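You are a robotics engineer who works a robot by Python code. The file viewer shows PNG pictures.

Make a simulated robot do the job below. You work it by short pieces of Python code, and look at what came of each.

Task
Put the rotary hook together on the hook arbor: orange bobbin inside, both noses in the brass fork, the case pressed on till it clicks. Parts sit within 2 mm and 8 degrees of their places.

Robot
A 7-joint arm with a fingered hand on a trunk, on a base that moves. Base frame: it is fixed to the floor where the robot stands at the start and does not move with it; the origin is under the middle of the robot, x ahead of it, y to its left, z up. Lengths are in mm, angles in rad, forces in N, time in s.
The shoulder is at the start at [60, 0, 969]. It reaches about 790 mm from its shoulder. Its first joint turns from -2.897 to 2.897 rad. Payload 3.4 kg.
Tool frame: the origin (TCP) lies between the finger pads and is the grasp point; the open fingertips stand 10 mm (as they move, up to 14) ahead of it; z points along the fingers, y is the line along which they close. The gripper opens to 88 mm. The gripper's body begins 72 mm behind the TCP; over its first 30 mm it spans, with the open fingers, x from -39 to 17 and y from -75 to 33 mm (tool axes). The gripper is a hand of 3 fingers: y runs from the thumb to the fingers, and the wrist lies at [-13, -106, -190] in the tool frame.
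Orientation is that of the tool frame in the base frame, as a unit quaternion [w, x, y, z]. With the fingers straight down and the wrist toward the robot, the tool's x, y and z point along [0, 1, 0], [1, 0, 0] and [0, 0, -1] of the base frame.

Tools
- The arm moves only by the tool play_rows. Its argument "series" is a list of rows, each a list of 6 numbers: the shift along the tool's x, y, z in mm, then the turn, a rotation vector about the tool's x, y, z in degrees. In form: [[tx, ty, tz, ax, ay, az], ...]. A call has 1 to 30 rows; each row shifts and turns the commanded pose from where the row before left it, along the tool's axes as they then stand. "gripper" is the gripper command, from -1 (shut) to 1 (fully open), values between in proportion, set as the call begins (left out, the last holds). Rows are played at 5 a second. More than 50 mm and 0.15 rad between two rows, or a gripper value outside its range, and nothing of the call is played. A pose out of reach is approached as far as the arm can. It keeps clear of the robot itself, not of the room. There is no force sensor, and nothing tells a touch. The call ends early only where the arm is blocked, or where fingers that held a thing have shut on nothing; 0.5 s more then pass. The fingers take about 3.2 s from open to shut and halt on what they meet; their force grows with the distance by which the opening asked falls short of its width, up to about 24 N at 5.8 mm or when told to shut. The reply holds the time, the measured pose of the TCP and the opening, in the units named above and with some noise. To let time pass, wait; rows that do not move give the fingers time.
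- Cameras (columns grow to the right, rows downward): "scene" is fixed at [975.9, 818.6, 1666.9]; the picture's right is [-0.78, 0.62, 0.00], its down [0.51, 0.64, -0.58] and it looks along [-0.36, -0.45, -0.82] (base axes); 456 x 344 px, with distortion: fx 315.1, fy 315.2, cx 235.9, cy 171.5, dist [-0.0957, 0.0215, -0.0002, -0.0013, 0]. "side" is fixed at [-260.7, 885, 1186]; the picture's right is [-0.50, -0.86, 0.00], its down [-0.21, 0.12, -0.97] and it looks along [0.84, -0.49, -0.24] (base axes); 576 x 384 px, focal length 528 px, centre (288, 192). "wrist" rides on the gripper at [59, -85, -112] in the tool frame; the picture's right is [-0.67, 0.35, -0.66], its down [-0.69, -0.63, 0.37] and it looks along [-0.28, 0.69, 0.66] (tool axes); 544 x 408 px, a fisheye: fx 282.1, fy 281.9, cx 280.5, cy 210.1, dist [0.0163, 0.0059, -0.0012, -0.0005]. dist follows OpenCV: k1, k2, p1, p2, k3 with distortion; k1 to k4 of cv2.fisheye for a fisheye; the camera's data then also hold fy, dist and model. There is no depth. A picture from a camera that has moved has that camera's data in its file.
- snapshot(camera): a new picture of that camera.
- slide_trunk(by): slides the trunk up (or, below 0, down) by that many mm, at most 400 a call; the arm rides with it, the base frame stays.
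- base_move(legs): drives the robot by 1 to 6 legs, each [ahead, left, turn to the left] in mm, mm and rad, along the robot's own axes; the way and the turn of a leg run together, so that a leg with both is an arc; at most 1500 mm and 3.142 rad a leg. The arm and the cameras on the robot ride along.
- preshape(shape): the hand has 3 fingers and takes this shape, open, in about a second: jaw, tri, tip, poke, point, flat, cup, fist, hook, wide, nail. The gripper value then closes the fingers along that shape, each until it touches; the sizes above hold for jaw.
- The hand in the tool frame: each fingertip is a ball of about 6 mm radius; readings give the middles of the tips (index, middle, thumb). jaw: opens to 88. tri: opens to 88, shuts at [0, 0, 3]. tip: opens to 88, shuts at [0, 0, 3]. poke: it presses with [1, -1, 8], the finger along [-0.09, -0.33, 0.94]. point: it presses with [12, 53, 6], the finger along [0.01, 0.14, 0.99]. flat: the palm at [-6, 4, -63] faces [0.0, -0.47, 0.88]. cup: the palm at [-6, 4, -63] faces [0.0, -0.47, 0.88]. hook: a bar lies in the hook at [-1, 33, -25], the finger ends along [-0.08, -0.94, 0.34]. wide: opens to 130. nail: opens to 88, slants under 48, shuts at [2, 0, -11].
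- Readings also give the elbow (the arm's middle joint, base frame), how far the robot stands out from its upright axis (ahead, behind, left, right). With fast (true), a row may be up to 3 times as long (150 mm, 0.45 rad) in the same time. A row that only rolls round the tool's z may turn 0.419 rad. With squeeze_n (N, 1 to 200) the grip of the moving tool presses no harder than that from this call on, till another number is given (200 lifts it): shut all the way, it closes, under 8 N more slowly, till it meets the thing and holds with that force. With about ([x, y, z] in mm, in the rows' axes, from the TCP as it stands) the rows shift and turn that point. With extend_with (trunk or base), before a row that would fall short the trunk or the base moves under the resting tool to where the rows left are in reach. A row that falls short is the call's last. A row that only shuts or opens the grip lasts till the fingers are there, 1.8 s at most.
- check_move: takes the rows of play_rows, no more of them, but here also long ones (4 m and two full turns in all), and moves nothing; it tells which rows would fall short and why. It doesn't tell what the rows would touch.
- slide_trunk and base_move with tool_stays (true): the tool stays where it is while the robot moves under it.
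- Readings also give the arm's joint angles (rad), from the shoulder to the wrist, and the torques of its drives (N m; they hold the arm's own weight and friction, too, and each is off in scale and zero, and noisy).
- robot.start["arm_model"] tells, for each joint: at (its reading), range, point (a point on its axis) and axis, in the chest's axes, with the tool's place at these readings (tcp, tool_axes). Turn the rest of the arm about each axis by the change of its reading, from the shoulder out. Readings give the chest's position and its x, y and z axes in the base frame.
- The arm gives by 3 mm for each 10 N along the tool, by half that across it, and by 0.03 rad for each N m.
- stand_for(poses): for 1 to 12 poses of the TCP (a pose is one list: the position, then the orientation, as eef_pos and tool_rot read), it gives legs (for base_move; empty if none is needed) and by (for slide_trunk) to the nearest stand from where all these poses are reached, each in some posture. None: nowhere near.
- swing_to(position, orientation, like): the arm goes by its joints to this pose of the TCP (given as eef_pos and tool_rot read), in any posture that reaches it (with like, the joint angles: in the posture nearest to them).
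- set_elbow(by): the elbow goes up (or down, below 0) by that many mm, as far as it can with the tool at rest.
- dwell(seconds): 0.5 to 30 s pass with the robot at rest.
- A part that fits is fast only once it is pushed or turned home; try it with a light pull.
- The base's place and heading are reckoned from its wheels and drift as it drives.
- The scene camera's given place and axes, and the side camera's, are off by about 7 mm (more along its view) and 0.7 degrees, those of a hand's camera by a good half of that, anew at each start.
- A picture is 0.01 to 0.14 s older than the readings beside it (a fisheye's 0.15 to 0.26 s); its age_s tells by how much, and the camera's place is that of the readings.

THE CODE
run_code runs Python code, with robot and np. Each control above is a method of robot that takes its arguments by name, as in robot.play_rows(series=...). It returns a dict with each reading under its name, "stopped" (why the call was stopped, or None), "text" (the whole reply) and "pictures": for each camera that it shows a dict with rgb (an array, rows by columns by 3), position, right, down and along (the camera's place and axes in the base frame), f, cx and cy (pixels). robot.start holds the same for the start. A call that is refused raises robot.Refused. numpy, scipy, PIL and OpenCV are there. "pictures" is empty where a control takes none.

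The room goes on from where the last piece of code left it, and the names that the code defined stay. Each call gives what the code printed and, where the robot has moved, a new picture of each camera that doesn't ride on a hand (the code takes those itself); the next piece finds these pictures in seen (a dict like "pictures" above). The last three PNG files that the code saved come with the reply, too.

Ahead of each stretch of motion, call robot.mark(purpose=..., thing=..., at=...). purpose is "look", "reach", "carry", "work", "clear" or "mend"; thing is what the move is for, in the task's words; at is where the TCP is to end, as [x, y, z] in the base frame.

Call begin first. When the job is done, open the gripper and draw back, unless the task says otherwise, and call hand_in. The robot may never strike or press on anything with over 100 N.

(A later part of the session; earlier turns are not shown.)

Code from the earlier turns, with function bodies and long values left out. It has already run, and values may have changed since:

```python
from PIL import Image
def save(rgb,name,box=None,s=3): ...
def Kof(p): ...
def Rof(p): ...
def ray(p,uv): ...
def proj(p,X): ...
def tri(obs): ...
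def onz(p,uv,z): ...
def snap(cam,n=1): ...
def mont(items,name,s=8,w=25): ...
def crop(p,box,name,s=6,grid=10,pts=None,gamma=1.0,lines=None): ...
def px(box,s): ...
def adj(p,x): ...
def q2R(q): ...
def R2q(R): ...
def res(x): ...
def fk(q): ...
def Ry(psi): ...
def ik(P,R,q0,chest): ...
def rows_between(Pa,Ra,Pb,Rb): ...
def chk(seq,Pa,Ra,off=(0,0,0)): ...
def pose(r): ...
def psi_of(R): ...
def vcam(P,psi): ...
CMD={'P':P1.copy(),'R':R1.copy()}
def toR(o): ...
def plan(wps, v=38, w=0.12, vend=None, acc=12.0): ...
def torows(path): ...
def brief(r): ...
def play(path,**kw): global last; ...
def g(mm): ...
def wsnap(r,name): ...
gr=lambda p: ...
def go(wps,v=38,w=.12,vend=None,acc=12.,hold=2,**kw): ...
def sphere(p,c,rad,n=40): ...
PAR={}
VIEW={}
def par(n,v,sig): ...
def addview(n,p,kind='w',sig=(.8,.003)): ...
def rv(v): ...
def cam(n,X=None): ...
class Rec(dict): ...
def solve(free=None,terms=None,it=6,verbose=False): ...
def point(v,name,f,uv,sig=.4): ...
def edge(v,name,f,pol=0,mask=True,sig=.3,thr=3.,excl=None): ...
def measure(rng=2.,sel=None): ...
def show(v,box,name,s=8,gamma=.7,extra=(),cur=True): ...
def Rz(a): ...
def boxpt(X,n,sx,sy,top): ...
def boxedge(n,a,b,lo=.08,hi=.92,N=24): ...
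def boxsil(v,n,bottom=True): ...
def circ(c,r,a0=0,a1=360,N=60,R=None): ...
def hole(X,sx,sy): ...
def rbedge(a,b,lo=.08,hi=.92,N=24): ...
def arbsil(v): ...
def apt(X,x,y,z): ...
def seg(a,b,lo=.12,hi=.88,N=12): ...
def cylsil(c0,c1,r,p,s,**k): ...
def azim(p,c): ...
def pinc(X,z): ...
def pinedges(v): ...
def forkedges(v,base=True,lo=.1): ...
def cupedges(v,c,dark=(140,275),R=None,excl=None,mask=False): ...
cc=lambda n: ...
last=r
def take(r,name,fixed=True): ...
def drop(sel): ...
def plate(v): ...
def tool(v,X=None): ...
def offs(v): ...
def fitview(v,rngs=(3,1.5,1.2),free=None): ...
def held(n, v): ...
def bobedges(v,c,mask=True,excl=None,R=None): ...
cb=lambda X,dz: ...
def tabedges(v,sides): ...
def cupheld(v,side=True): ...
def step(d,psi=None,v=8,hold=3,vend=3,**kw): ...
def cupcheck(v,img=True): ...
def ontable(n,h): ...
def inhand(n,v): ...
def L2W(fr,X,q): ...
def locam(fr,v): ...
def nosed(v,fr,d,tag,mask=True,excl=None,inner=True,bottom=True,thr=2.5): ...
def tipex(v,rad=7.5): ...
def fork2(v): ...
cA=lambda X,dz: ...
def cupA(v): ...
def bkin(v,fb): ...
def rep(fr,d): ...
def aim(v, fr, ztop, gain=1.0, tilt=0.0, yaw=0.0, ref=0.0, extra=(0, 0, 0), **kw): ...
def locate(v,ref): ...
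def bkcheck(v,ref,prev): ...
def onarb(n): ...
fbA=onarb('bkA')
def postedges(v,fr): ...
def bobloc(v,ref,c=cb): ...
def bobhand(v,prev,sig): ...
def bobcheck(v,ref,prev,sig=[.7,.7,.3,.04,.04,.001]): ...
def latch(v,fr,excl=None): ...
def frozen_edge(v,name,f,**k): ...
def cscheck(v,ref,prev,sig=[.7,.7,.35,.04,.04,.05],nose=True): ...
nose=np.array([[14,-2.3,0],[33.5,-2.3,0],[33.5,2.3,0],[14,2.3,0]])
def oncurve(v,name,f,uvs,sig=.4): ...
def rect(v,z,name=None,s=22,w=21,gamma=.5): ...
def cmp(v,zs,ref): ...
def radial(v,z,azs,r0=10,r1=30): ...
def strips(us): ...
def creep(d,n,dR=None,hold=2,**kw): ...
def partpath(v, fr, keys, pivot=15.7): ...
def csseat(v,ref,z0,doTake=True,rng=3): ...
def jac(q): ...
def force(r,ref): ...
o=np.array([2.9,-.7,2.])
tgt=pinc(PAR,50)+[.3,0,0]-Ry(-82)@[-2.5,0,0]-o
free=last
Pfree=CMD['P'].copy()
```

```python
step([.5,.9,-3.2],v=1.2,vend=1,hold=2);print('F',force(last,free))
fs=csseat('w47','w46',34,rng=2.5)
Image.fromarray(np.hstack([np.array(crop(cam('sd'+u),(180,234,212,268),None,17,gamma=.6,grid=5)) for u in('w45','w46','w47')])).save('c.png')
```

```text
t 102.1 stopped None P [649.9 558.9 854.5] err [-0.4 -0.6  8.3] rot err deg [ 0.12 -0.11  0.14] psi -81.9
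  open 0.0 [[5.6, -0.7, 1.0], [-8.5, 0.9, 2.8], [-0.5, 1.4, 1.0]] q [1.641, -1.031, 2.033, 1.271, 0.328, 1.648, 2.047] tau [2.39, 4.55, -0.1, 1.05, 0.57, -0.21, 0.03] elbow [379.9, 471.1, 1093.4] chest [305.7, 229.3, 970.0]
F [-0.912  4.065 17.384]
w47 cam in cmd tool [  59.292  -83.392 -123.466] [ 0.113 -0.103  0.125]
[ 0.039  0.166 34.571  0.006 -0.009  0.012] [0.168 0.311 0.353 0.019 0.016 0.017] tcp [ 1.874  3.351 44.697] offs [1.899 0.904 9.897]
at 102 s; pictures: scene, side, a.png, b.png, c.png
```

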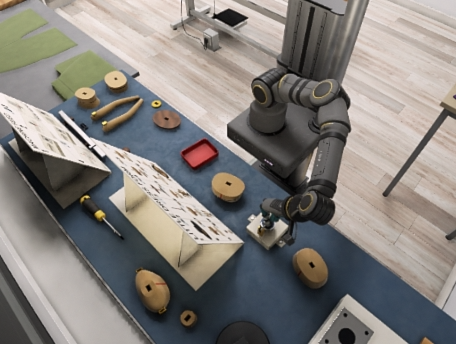

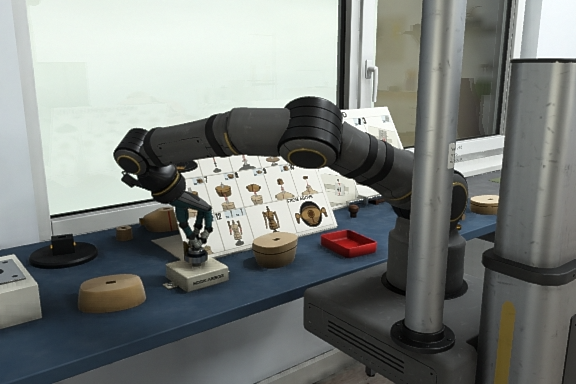

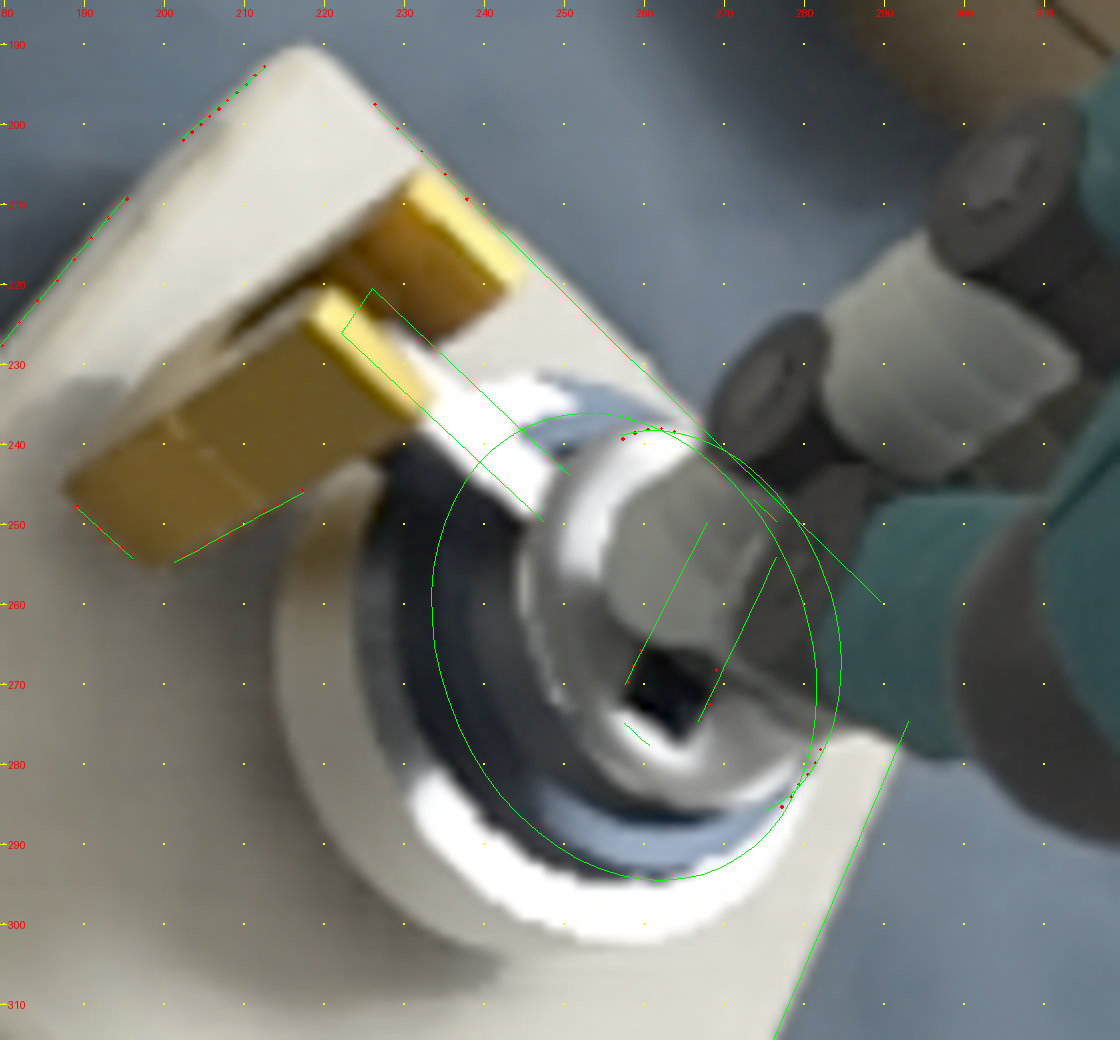

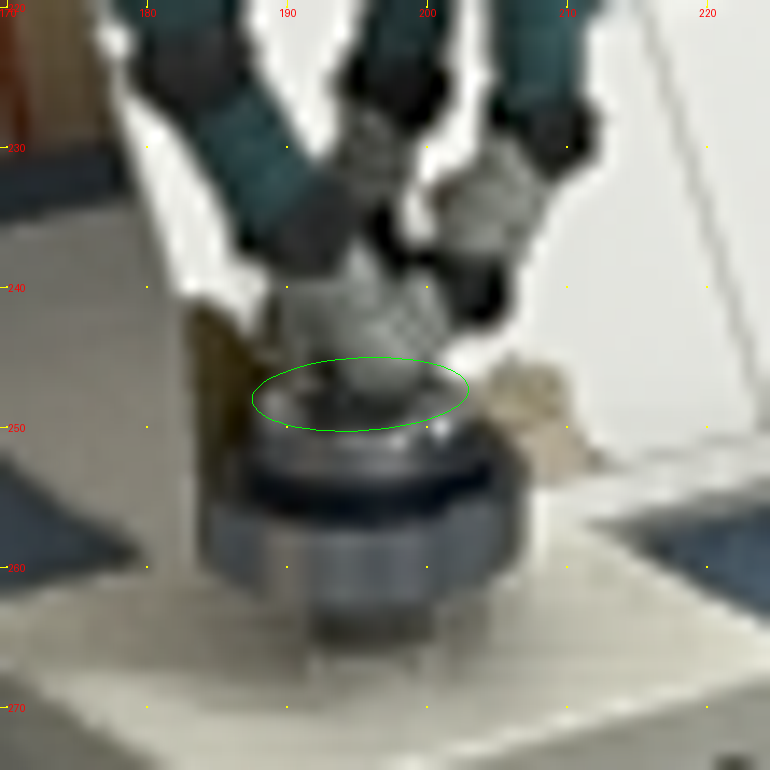

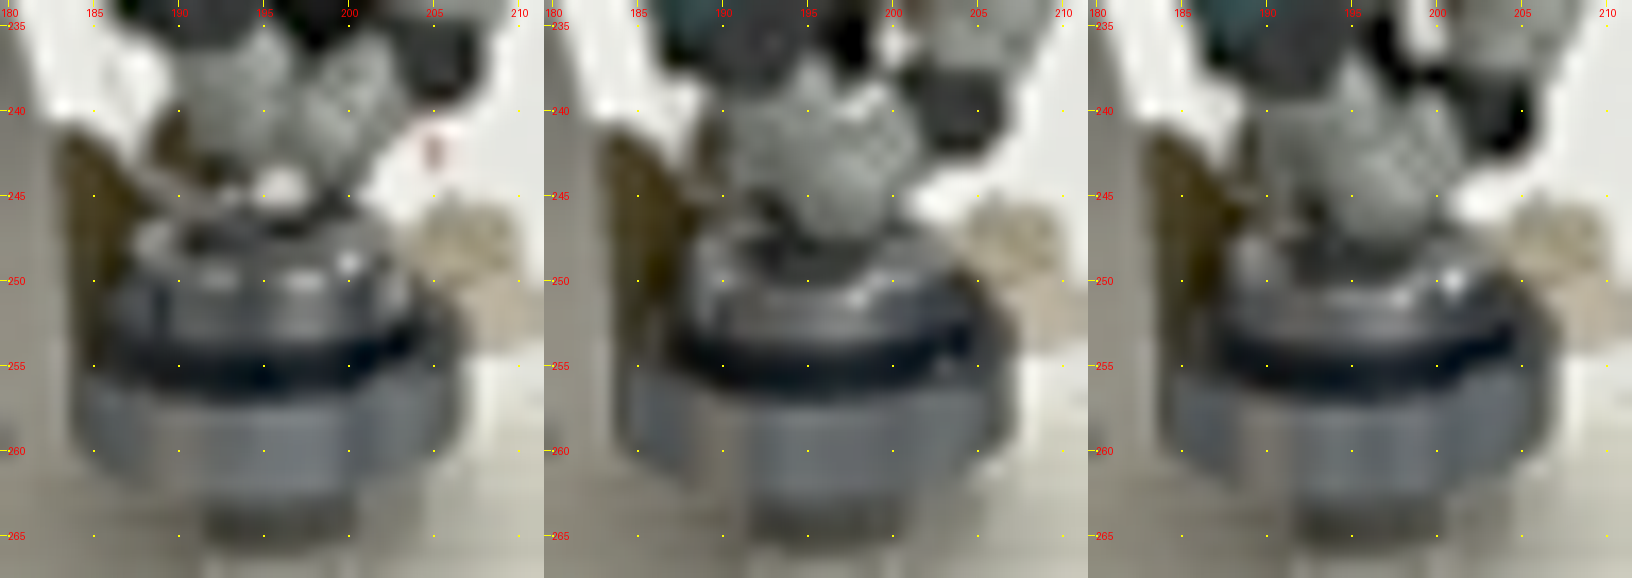

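```python
robot.mark(purpose='work',thing='bobbin case',at=[float(x) for x in Pfree+[-1,.9,-2.5]])
r=go([(CMD['P']+[-.3,-.3,8],-82),(Pfree+[-1,.9,-2.5],-82)],v=5,acc=4,vend=3,hold=0)
r=play([(CMD['P'],CMD['R'])],gripper=g(37))
fs=csseat('w48','w45',34,rng=2.5)
Image.fromarray(np.hstack([np.array(crop(cam('sd'+u),(180,234,212,268),None,17,gamma=.6,grid=5)) for u in('w44','w45','w48')])).save('c.png')
```

```text
t 103.1 stopped None P [649.9 556.4 858.7] err [ 0.7 -2.6  1.8] rot err deg [-0.13  0.22  0.02] psi -82.0
  open 0.0 [[5.6, -0.7, 1.0], [-8.5, 0.9, 2.8], [-0.5, 1.4, 1.0]] q [1.644, -1.005, 2.054, 1.278, 0.298, 1.651, 2.058] tau [1.11, 10.38, -3.86, -3.1, -0.39, 0.19, 0.15] elbow [378.9, 466.7, 1095.8] chest [307.0, 230.6, 969.7]
t 104.4 stopped None P [649.9 556.4 858.7] err [ 0.7 -2.6  1.8] rot err deg [-0.13  0.22  0.02] psi -82.0
  open 37.5 [[6.2, 25.1, 3.6], [-9.0, 25.0, 2.9], [-0.1, -25.5, 2.3]] q [1.644, -1.007, 2.054, 1.276, 0.298, 1.651, 2.058] tau [0.86, 10.13, -3.51, -2.88, -0.42, 0.11, 0.12] elbow [378.9, 466.7, 1095.8] chest [307.0, 230.6, 969.8]
w48 cam in cmd tool [  59.605  -82.742 -113.666] [-0.181  0.264  0.065]
[ 0.496  0.001 34.755  0.029 -0.025  0.006] [0.152 0.292 0.366 0.009 0.013 0.01 ] tcp [ 1.711  1.514 47.615] offs [ 2.835 -0.434  2.115]
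at 104 s; pictures: scene, side, a.png, b.png, c.png
```

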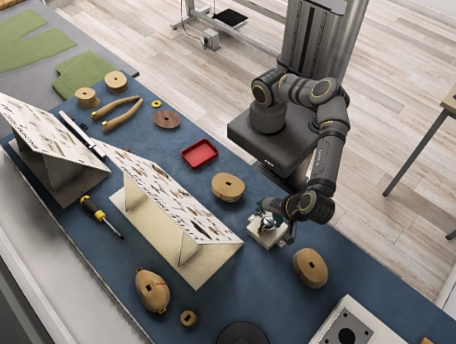

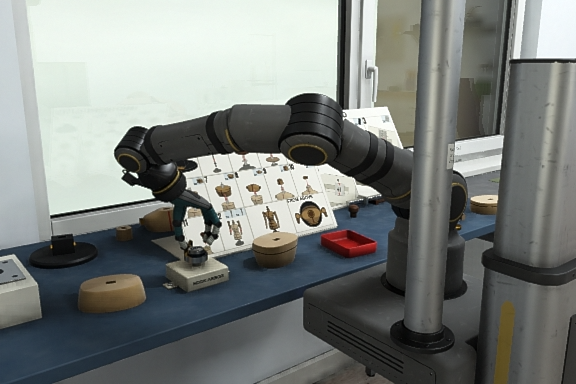

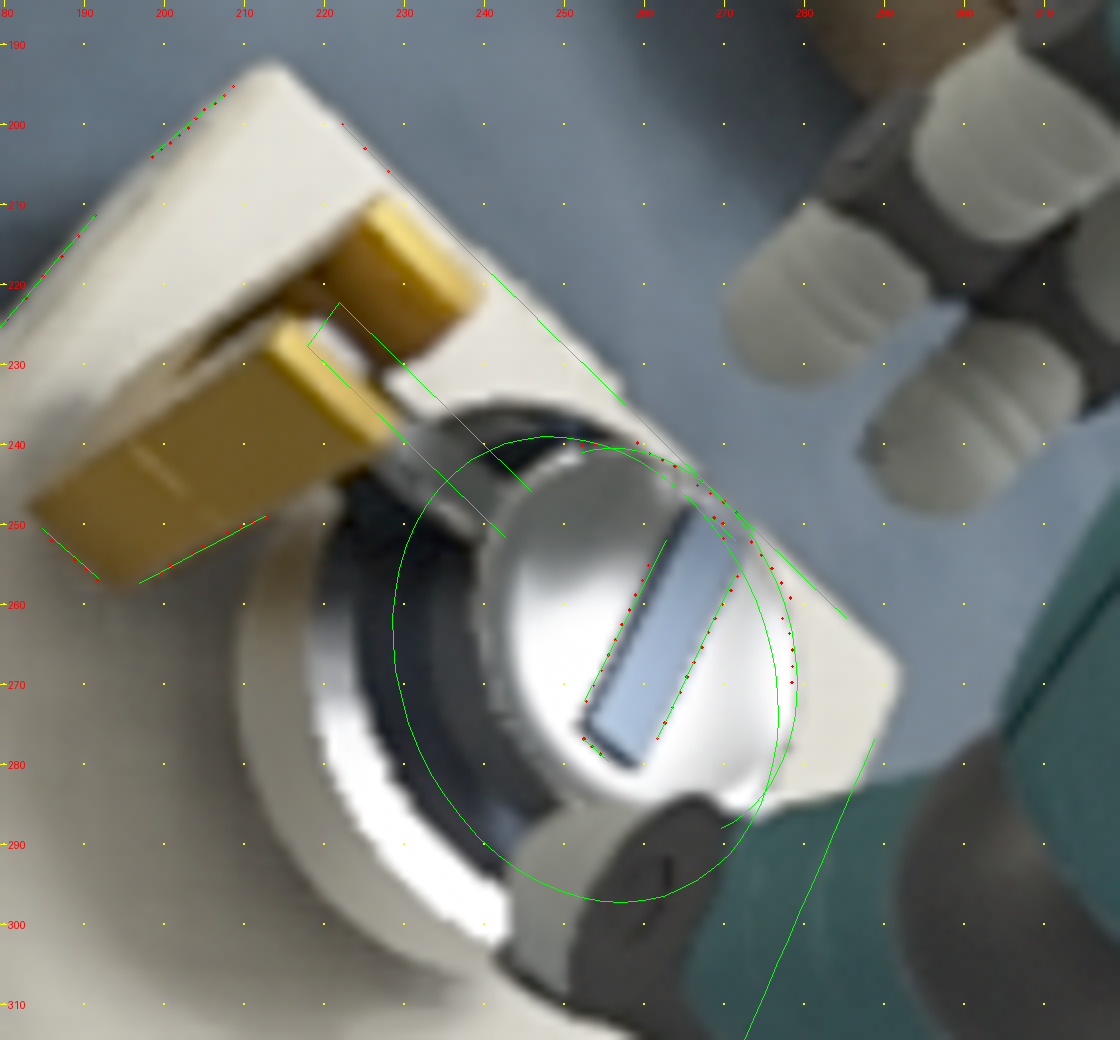

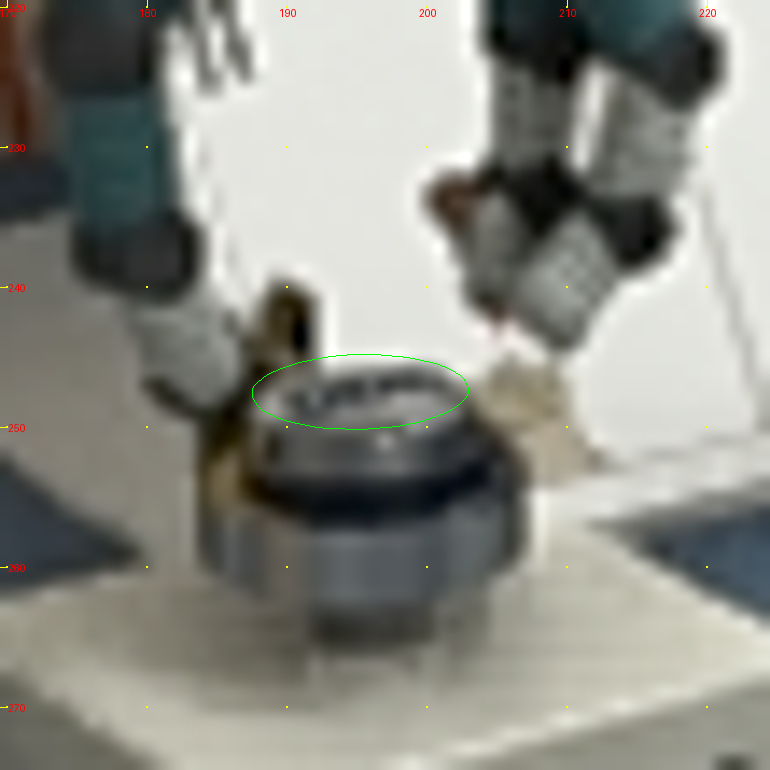

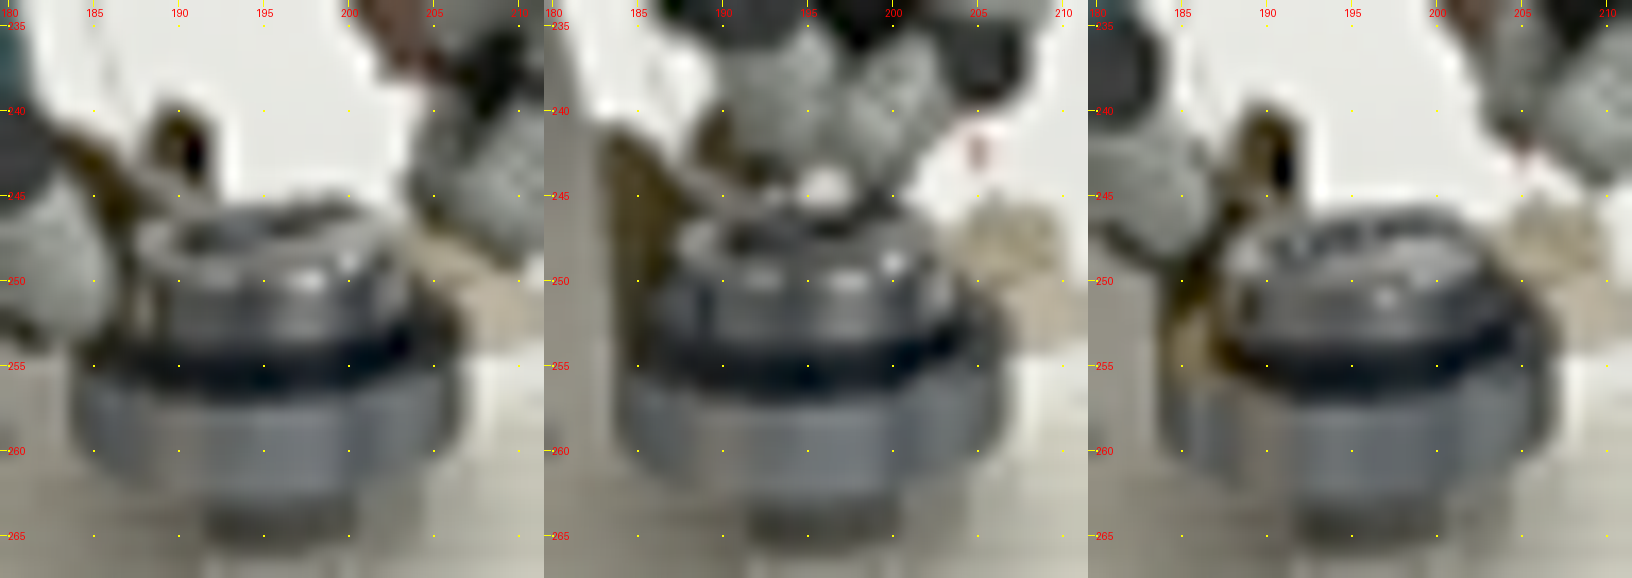

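```python
robot.mark(purpose='work',thing='bobbin case',at=[float(x) for x in CMD['P']+[0,0,-10.4]])
step([.1,-.4,-10.4],v=5,vend=2,hold=2)
fs=csseat('w49','w48',34.3,rng=1.5);t=tool('w49')[0]-pinc(PAR,0);free=last
if 36.4<t[2]<38:
    r=play([(CMD['P'],CMD['R'])]*2,gripper=g(20),squeeze_n=3);print('F',force(last,free))
    fs=csseat('w50','w49',34.3,rng=2)
```

```text
t 105.6 stopped None P [649.1 555.5 847.5] err [-0.2 -3.1  1. ] rot err deg [-0.13  0.22  0.02] psi -82.0
  open 36.9 [[6.2, 25.1, 3.6], [-8.7, 24.1, 3.1], [-0.1, -25.5, 2.3]] q [1.642, -1.021, 2.059, 1.292, 0.311, 1.628, 2.061] tau [0.72, 10.85, -3.76, -2.65, -0.39, 0.06, 0.16] elbow [380.7, 468.8, 1090.4] chest [307.0, 230.6, 969.8]
w49 cam in cmd tool [  59.921  -80.678 -112.366] [-0.166  0.132  0.1  ]
[ 0.522 -0.071 34.7    0.029 -0.009  0.018] [0.147 0.29  0.336 0.008 0.013 0.009] tcp [ 1.649  1.045 37.421] offs [ 2.674 -0.503  2.321]
t 106.5 stopped None P [649.1 555.3 847.6] err [-0.2 -3.3  1.1] rot err deg [-0.13  0.22  0.02] psi -82.0
  open 26.4 [[5.5, 17.6, 4.0], [-9.3, 18.0, 2.6], [0.1, -20.0, 0.8]] q [1.642, -1.021, 2.059, 1.293, 0.311, 1.628, 2.061] tau [0.78, 10.52, -3.49, -3.09, -0.36, 0.26, 0.15] elbow [379.1, 468.7, 1092.7] chest [307.0, 230.7, 969.8]
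F [ 0.815  0.127 -0.417]
w50 cam in cmd tool [  59.893  -80.48  -112.466] [-0.146  0.133  0.091]
[ 0.333  0.142 34.808  0.018  0.     0.017] [0.163 0.321 0.367 0.016 0.02  0.012] tcp [ 1.433  0.416 37.182] offs [ 2.458 -1.132  2.082]
at 107 s; pictures: scene, side, a.png, b.png
```

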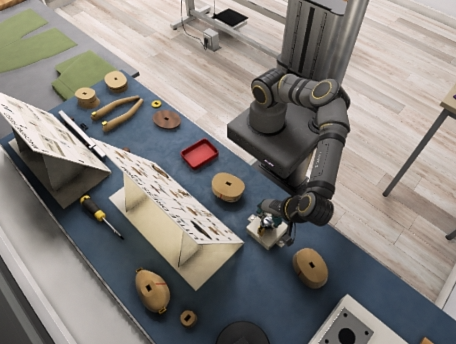

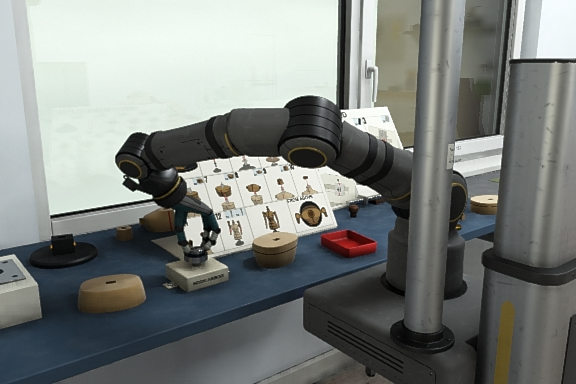

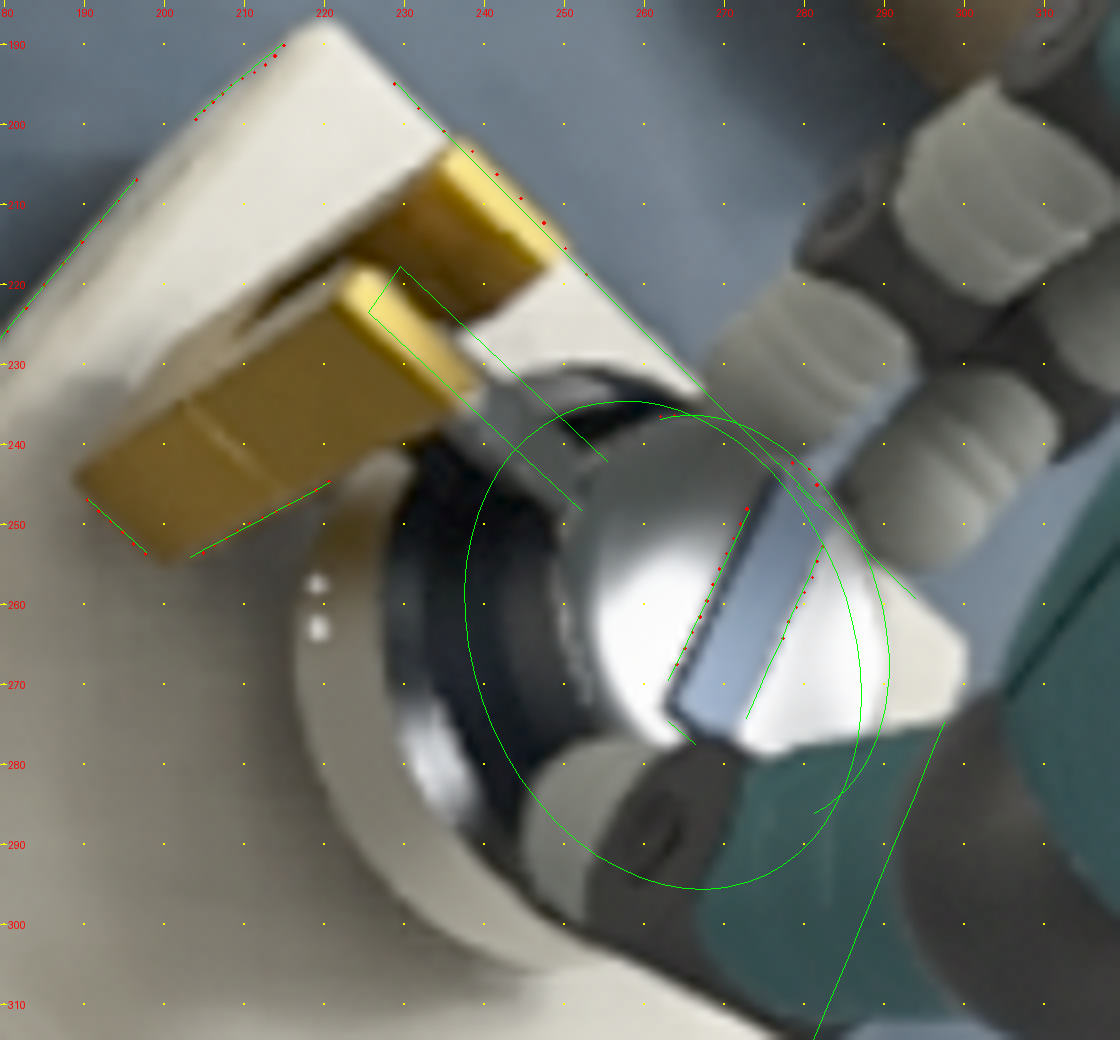

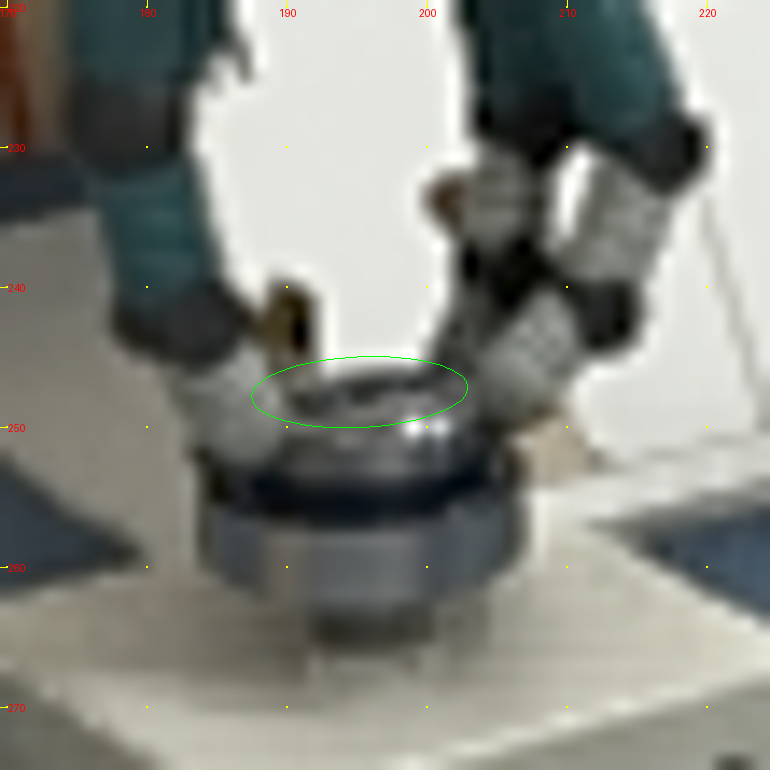

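```python
robot.mark(purpose='work',thing='bobbin case',at=[float(x) for x in (np.array(last['eef_pos'])+[0,0,3])])
r=play([(CMD['P'],CMD['R'])]*2)
print(r['opening'],r['fingertips'],force(last,free))
take(last,'w51')
crop(cam('sdw51'),(175,225,220,272),'b.png',18,gamma=.7)
crop(cam('w51'),(170,170,330,320),'a.png',6,gamma=.6)
print(tool('w51')[0]-pinc(PAR,0))
```

```text
t 107.0 stopped None P [649.1 555.3 847.6] err [-0.2 -3.3  1.1] rot err deg [-0.13  0.22  0.02] psi -82.0
  open 25.8 [[5.6, 17.2, 2.9], [-9.3, 18.0, 2.6], [0.1, -20.0, 0.8]] q [1.642, -1.021, 2.059, 1.293, 0.311, 1.628, 2.061] tau [1.06, 10.25, -3.52, -2.74, -0.34, 0.19, 0.12] elbow [379.1, 468.7, 1092.7] chest [307.0, 230.6, 969.8]
25.8 [[5.6, 17.2, 2.9], [-9.3, 18.0, 2.6], [0.1, -20.0, 0.8]] [0.46  0.474 0.622]
w51 cam in cmd tool [  59.879  -80.381 -112.466] [-0.145  0.134  0.083]
[ 0.6   -3.525 35.31 ]
at 107 s; pictures: scene, side, b.png, a.png
```

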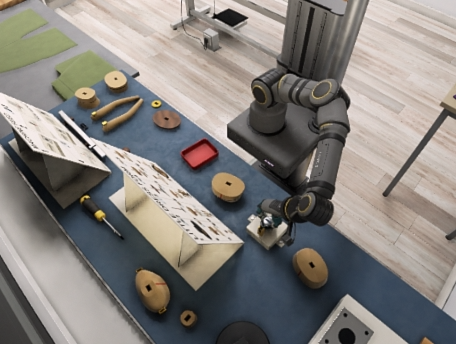

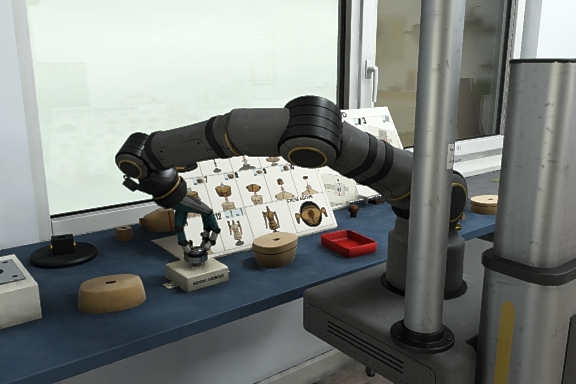

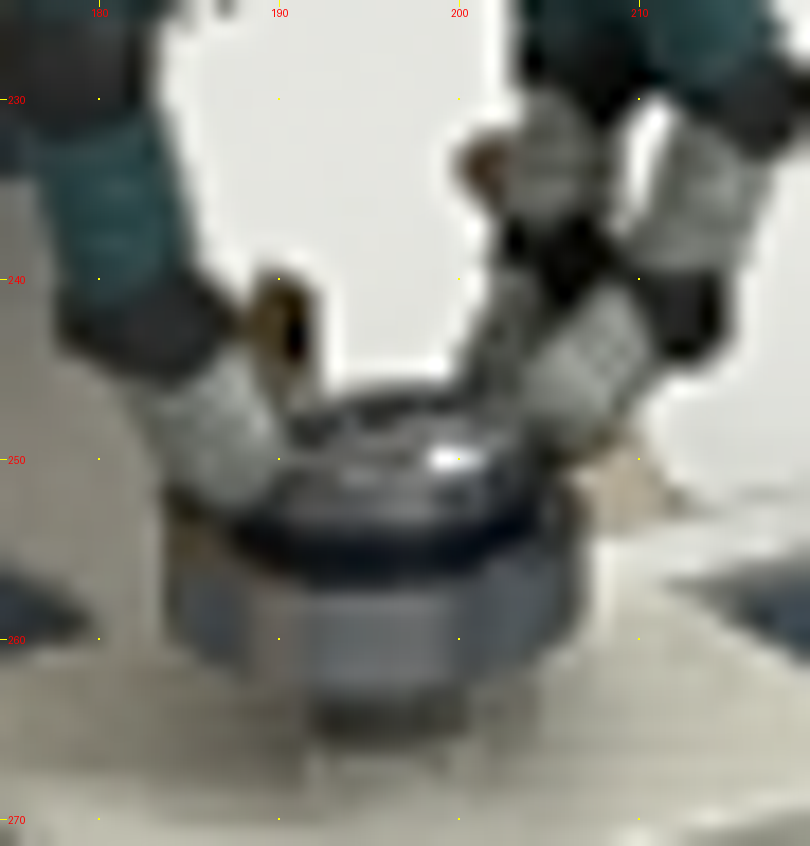

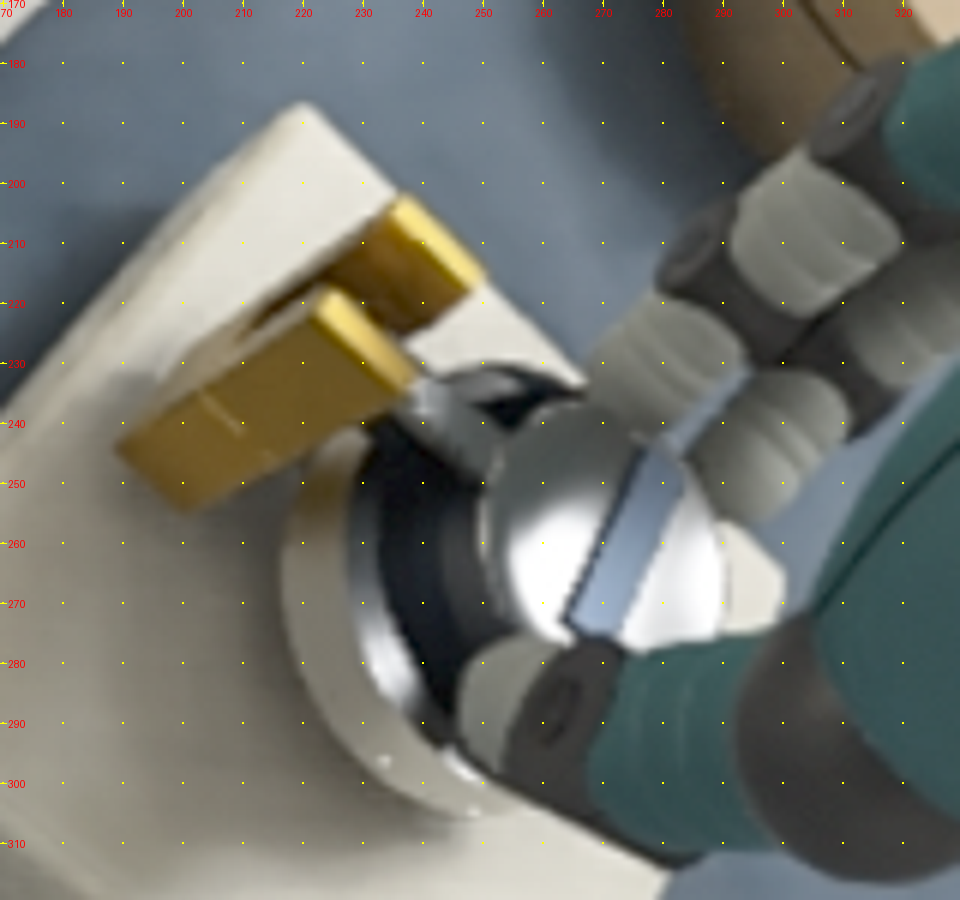

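```python
pre=last
r=step([0,0,3.0],v=1.5,hold=2)
print(r['opening'],r['fingertips'],force(last,pre))
take(last,'w52')
from PIL import Image
crop(cam('sdw51'),(178,232,214,270),'t1.png',16,gamma=.7)
crop(cam('sdw52'),(178,232,214,270),'t2.png',16,gamma=.7)
Image.fromarray(np.hstack([np.array(Image.open('t1.png').convert('RGB')),np.array(Image.open('t2.png').convert('RGB'))])).save('b.png')
crop(cam('w51'),(180,190,310,320),'t1.png',5,gamma=.6)
crop(cam('w52'),(180,190,310,320),'t2.png',5,gamma=.6)
A=np.hstack([np.array(Image.open('t1.png').convert('RGB')),np.array(Image.open('t2.png').convert('RGB'))])
B=np.array(Image.open('b.png'))
import os
os.remove('t1.png');os.remove('t2.png')
Image.fromarray(A).save('a.png');Image.fromarray(B).save('b.png')
```

```text
t 107.9 stopped None P [649.8 555.2 851.9] err [ 0.5 -3.4  2.4] rot err deg [-0.13  0.22  0.02] psi -82.0
  open 25.1 [[5.0, 15.4, 3.2], [-9.9, 17.3, 3.4], [0.1, -17.6, 1.0]] q [1.641, -1.016, 2.054, 1.292, 0.307, 1.634, 2.058] tau [0.48, 10.44, -3.25, -2.47, -0.35, 0.18, 0.08] elbow [379.0, 464.0, 1090.5] chest [307.0, 230.6, 969.8]
25.1 [[5.0, 15.4, 3.2], [-9.9, 17.3, 3.4], [0.1, -17.6, 1.0]] [ 0.188 -0.041  0.122]
w52 cam in cmd tool [  59.353  -81.667 -114.566] [-0.118  0.135  0.159]
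at 108 s; pictures: scene, side, a.png, b.png
```

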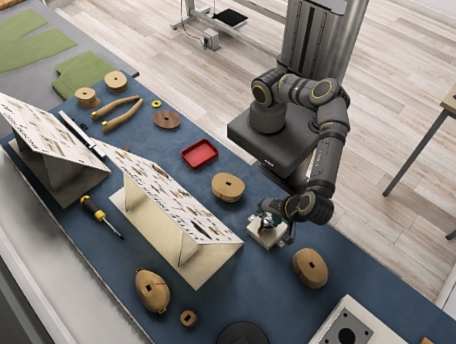

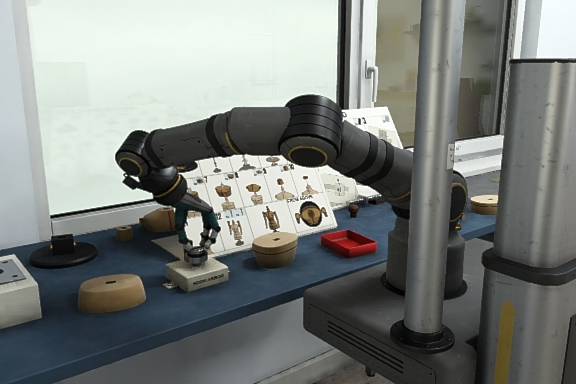

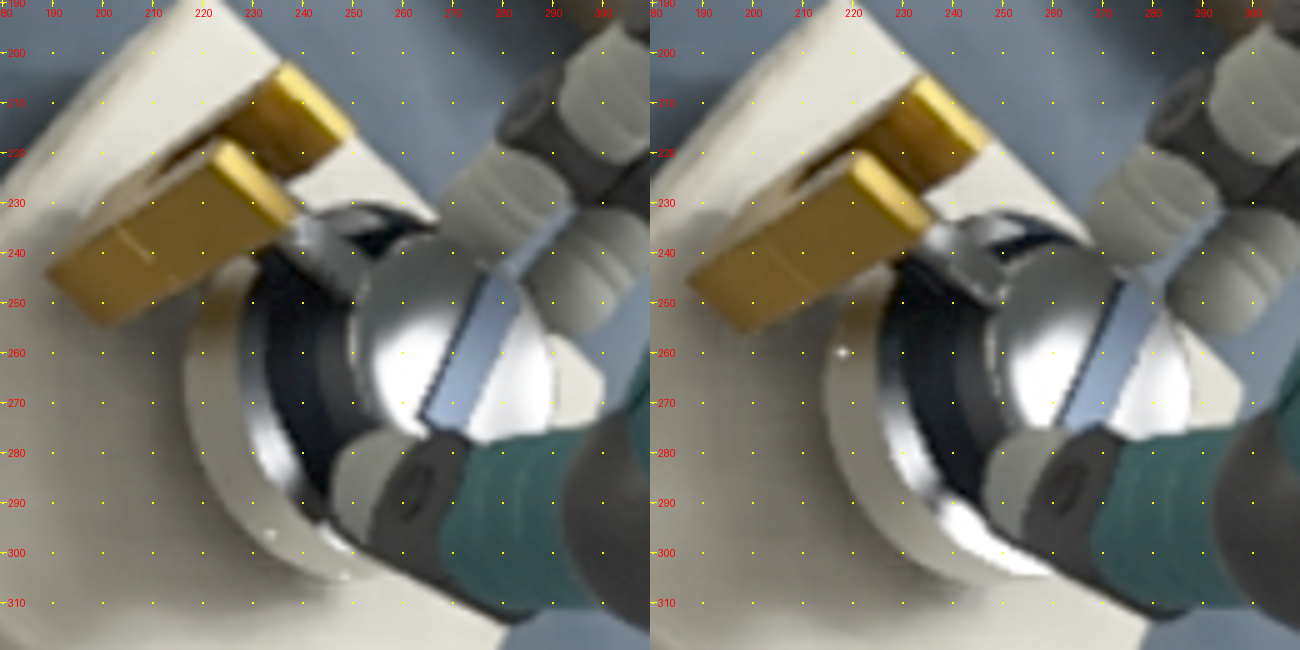

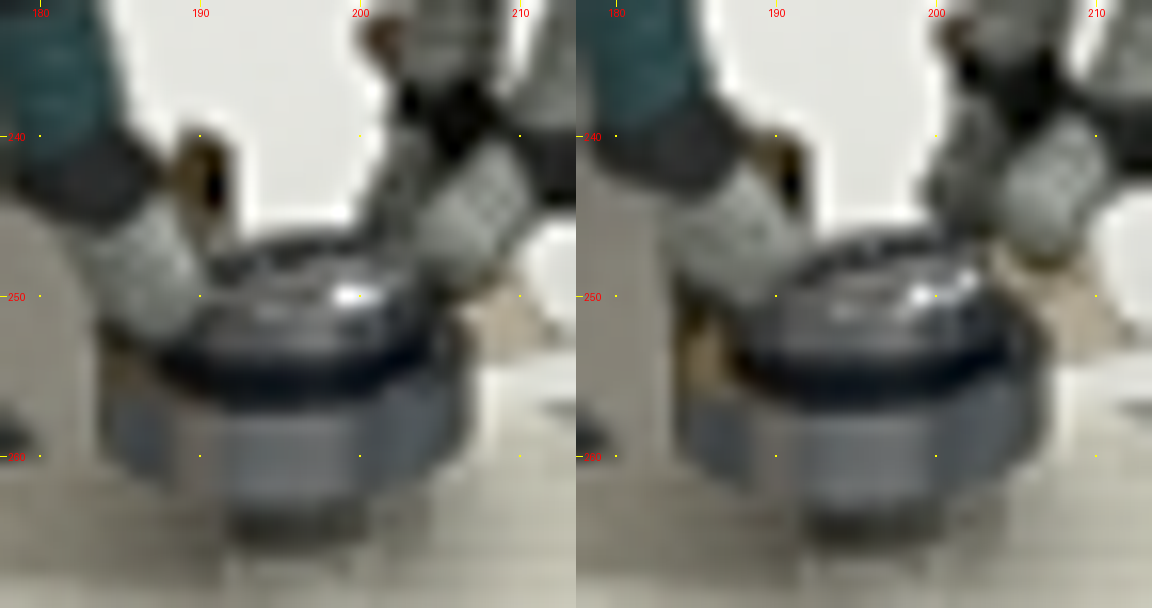

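```python
locate('w51','w50');locate('w52','w51')
fr=csseat('w51','w50',34.7,doTake=False)
fr=csseat('w52','w51',34.7,doTake=False)
print(np.array(last['eef_pos'])-tool('w52')[0], CMD['P']-pinc(PAR,0))
```

```text
[ 0.298  0.098 35.143  0.018  0.     0.021] [0.168 0.322 0.372 0.017 0.02  0.012] tcp [ 1.428  0.401 37.096] offs [ 2.452 -1.146  1.996]
[ 0.121  0.151 35.29   0.007  0.002  0.012] [0.161 0.32  0.38  0.016 0.02  0.014] tcp [ 1.581  0.361 39.934] offs [ 2.605 -1.187  1.834]
[-2.096 -2.181  0.532] [-1.024  1.548 38.1  ]
at 108 s; pictures: a.png, b.png
```

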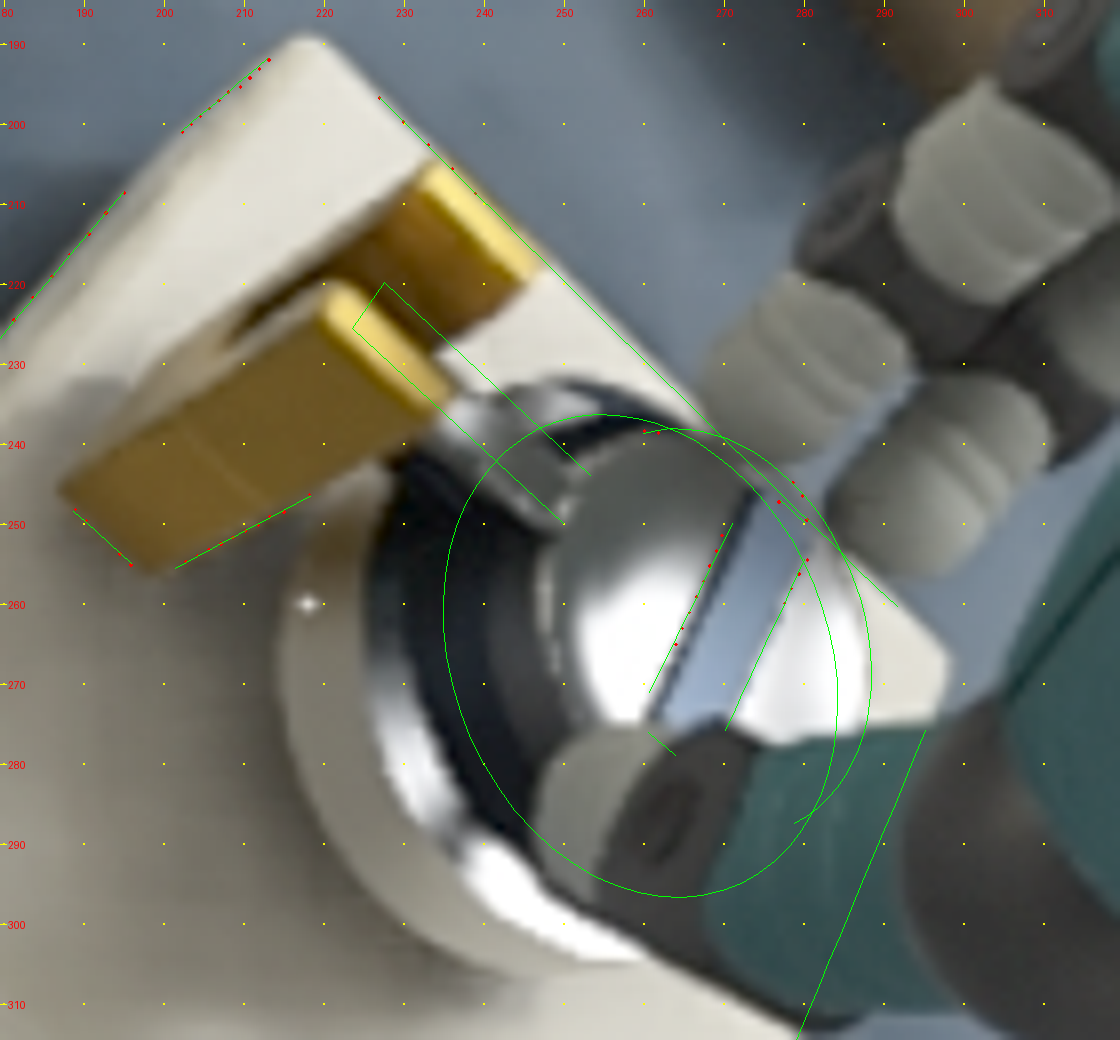

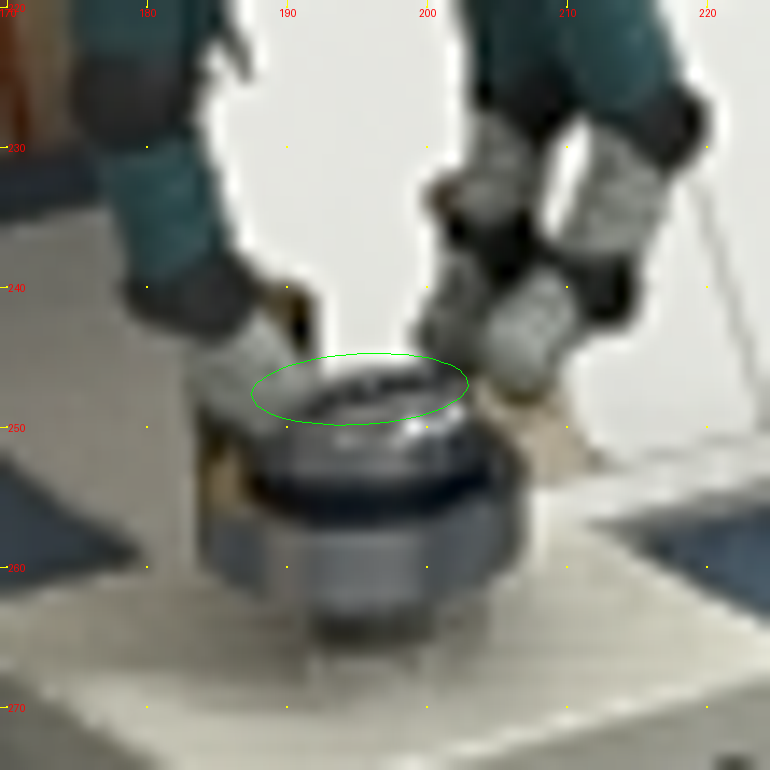

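```python
import cv2
def strip(vs,box,s=12,gam=.7,name='b.png'):
    ims=[]
    for v in vs:
        im=np.asarray(cam(v)['rgb'],float)[box[1]:box[3],box[0]:box[2]]
        im=cv2.resize((255*(im/255)**gam).astype(np.float32),None,fx=s,fy=s,interpolation=cv2.INTER_CUBIC).clip(0,255).astype(np.uint8).copy()
        cv2.putText(im,v,(4,16),0,.55,(255,0,0),1);ims.append(im)
    Image.fromarray(np.hstack(ims)).save(name)
strip(['sdw44','sdw45','sdw48','sdw51','sdw52'],(182,238,210,268),10)
for v in ['sdw44','sdw45','sdw46','sdw47','sdw48','sdw49','sdw50','sdw51','sdw52']:
    im=np.asarray(cam(v)['rgb'],float).mean(2)
    print(v,np.round(im[243:260,193:198].mean(1)).astype(int))
```

```text
sdw44 [220 225 182  65  39  64  72  78  44  45  49  22   7   5  22  70  64]
sdw45 [ 53  94 124  47  22  34  43  71  46  48  51  22   7   6  22  71  65]
sdw46 [78 73 57 42 35 14 19 26 65 60 63 26  8  8 22 65 60]
sdw47 [88 79 62 49 39 21 16 29 76 60 62 29  9  8 21 65 59]
sdw48 [218 222 232 121  46  55  88  71  61  51  54  21   7   5  21  67  61]
sdw49 [218 222 233 122  46  56  90  72  60  49  52  21   7   5  21  67  62]
sdw50 [218 221 232 128  40  42  70  61  68  51  53  25   9   7  21  69  63]
sdw51 [218 222 232 129  39  41  70  61  77  61  64  29  10   9  24  75  68]
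sdw52 [218 221 231 133  53  34  72  66  83  64  66  31  11   9  24  77  70]
at 108 s; pictures: b.png
```

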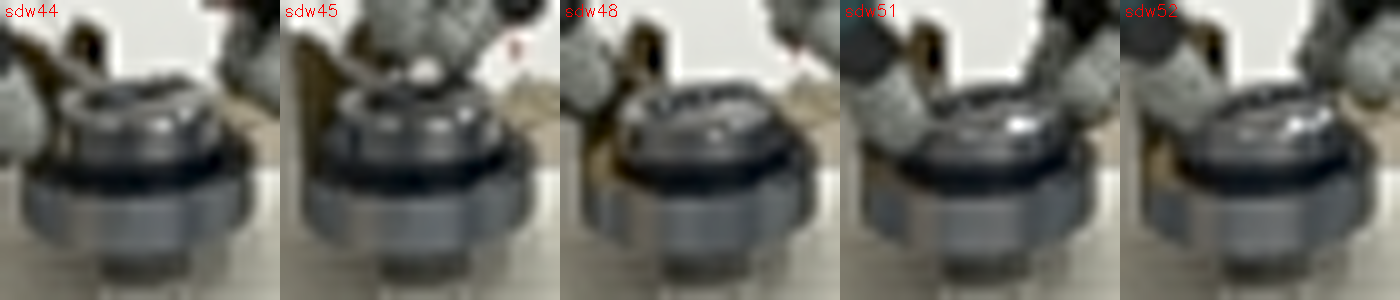

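```python
robot.mark(purpose='work',thing='bobbin case',at=[float(x) for x in (np.array(last['eef_pos'])+[0,0,-4])])
r=step([0,0,-4.0],v=1.5,hold=1,gripper=g(32),squeeze_n=8)
print('force',force(last,free))
r=play([(CMD['P'],CMD['R'])]*2,gripper=-1,squeeze_n=8)
print('force',force(last,free))
fr=csseat('w53','w52',34.7)
strip(['sdw48','sdw52','sdw53'],(180,234,212,268),12)
```

```text
t 109.3 stopped None P [650.8 554.  845.3] err [ 1.5 -4.6 -0.2] rot err deg [-0.13  0.22  0.02] psi -82.0
  open 32.4 [[4.7, 21.7, 3.2], [-8.3, 21.8, 3.0], [0.4, -23.2, 2.8]] q [1.644, -1.025, 2.058, 1.295, 0.314, 1.623, 2.059] tau [1.56, 9.96, -3.78, -2.98, -0.43, 0.25, 0.11] elbow [380.3, 467.3, 1091.9] chest [307.0, 230.7, 969.8]
force [0.343 0.857 0.278]
t 110.9 stopped None P [651.5 555.  847. ] err [ 2.2 -3.6  1.5] rot err deg [-0.13  0.22  0.02] psi -82.0
  open 22.3 [[6.0, 15.1, 2.7], [-10.3, 16.0, 4.6], [-0.5, -19.5, 2.7]] q [1.644, -1.025, 2.058, 1.292, 0.312, 1.625, 2.058] tau [0.51, 9.53, -2.65, -2.46, -0.07, 0.09, 0.16] elbow [380.3, 467.3, 1091.9] chest [307.0, 230.5, 969.8]
force [0.659 0.128 2.872]
w53 cam in cmd tool [  60.671  -80.27  -112.866] [-0.229  0.191  0.088]
[-0.12   0.278 34.835  0.023  0.004  0.027] [0.196 0.323 0.402 0.018 0.02  0.014] tcp [ 2.603 -0.305 35.979] offs [ 3.628 -1.853  1.879]
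at 111 s; pictures: scene, side, a.png, b.png
```

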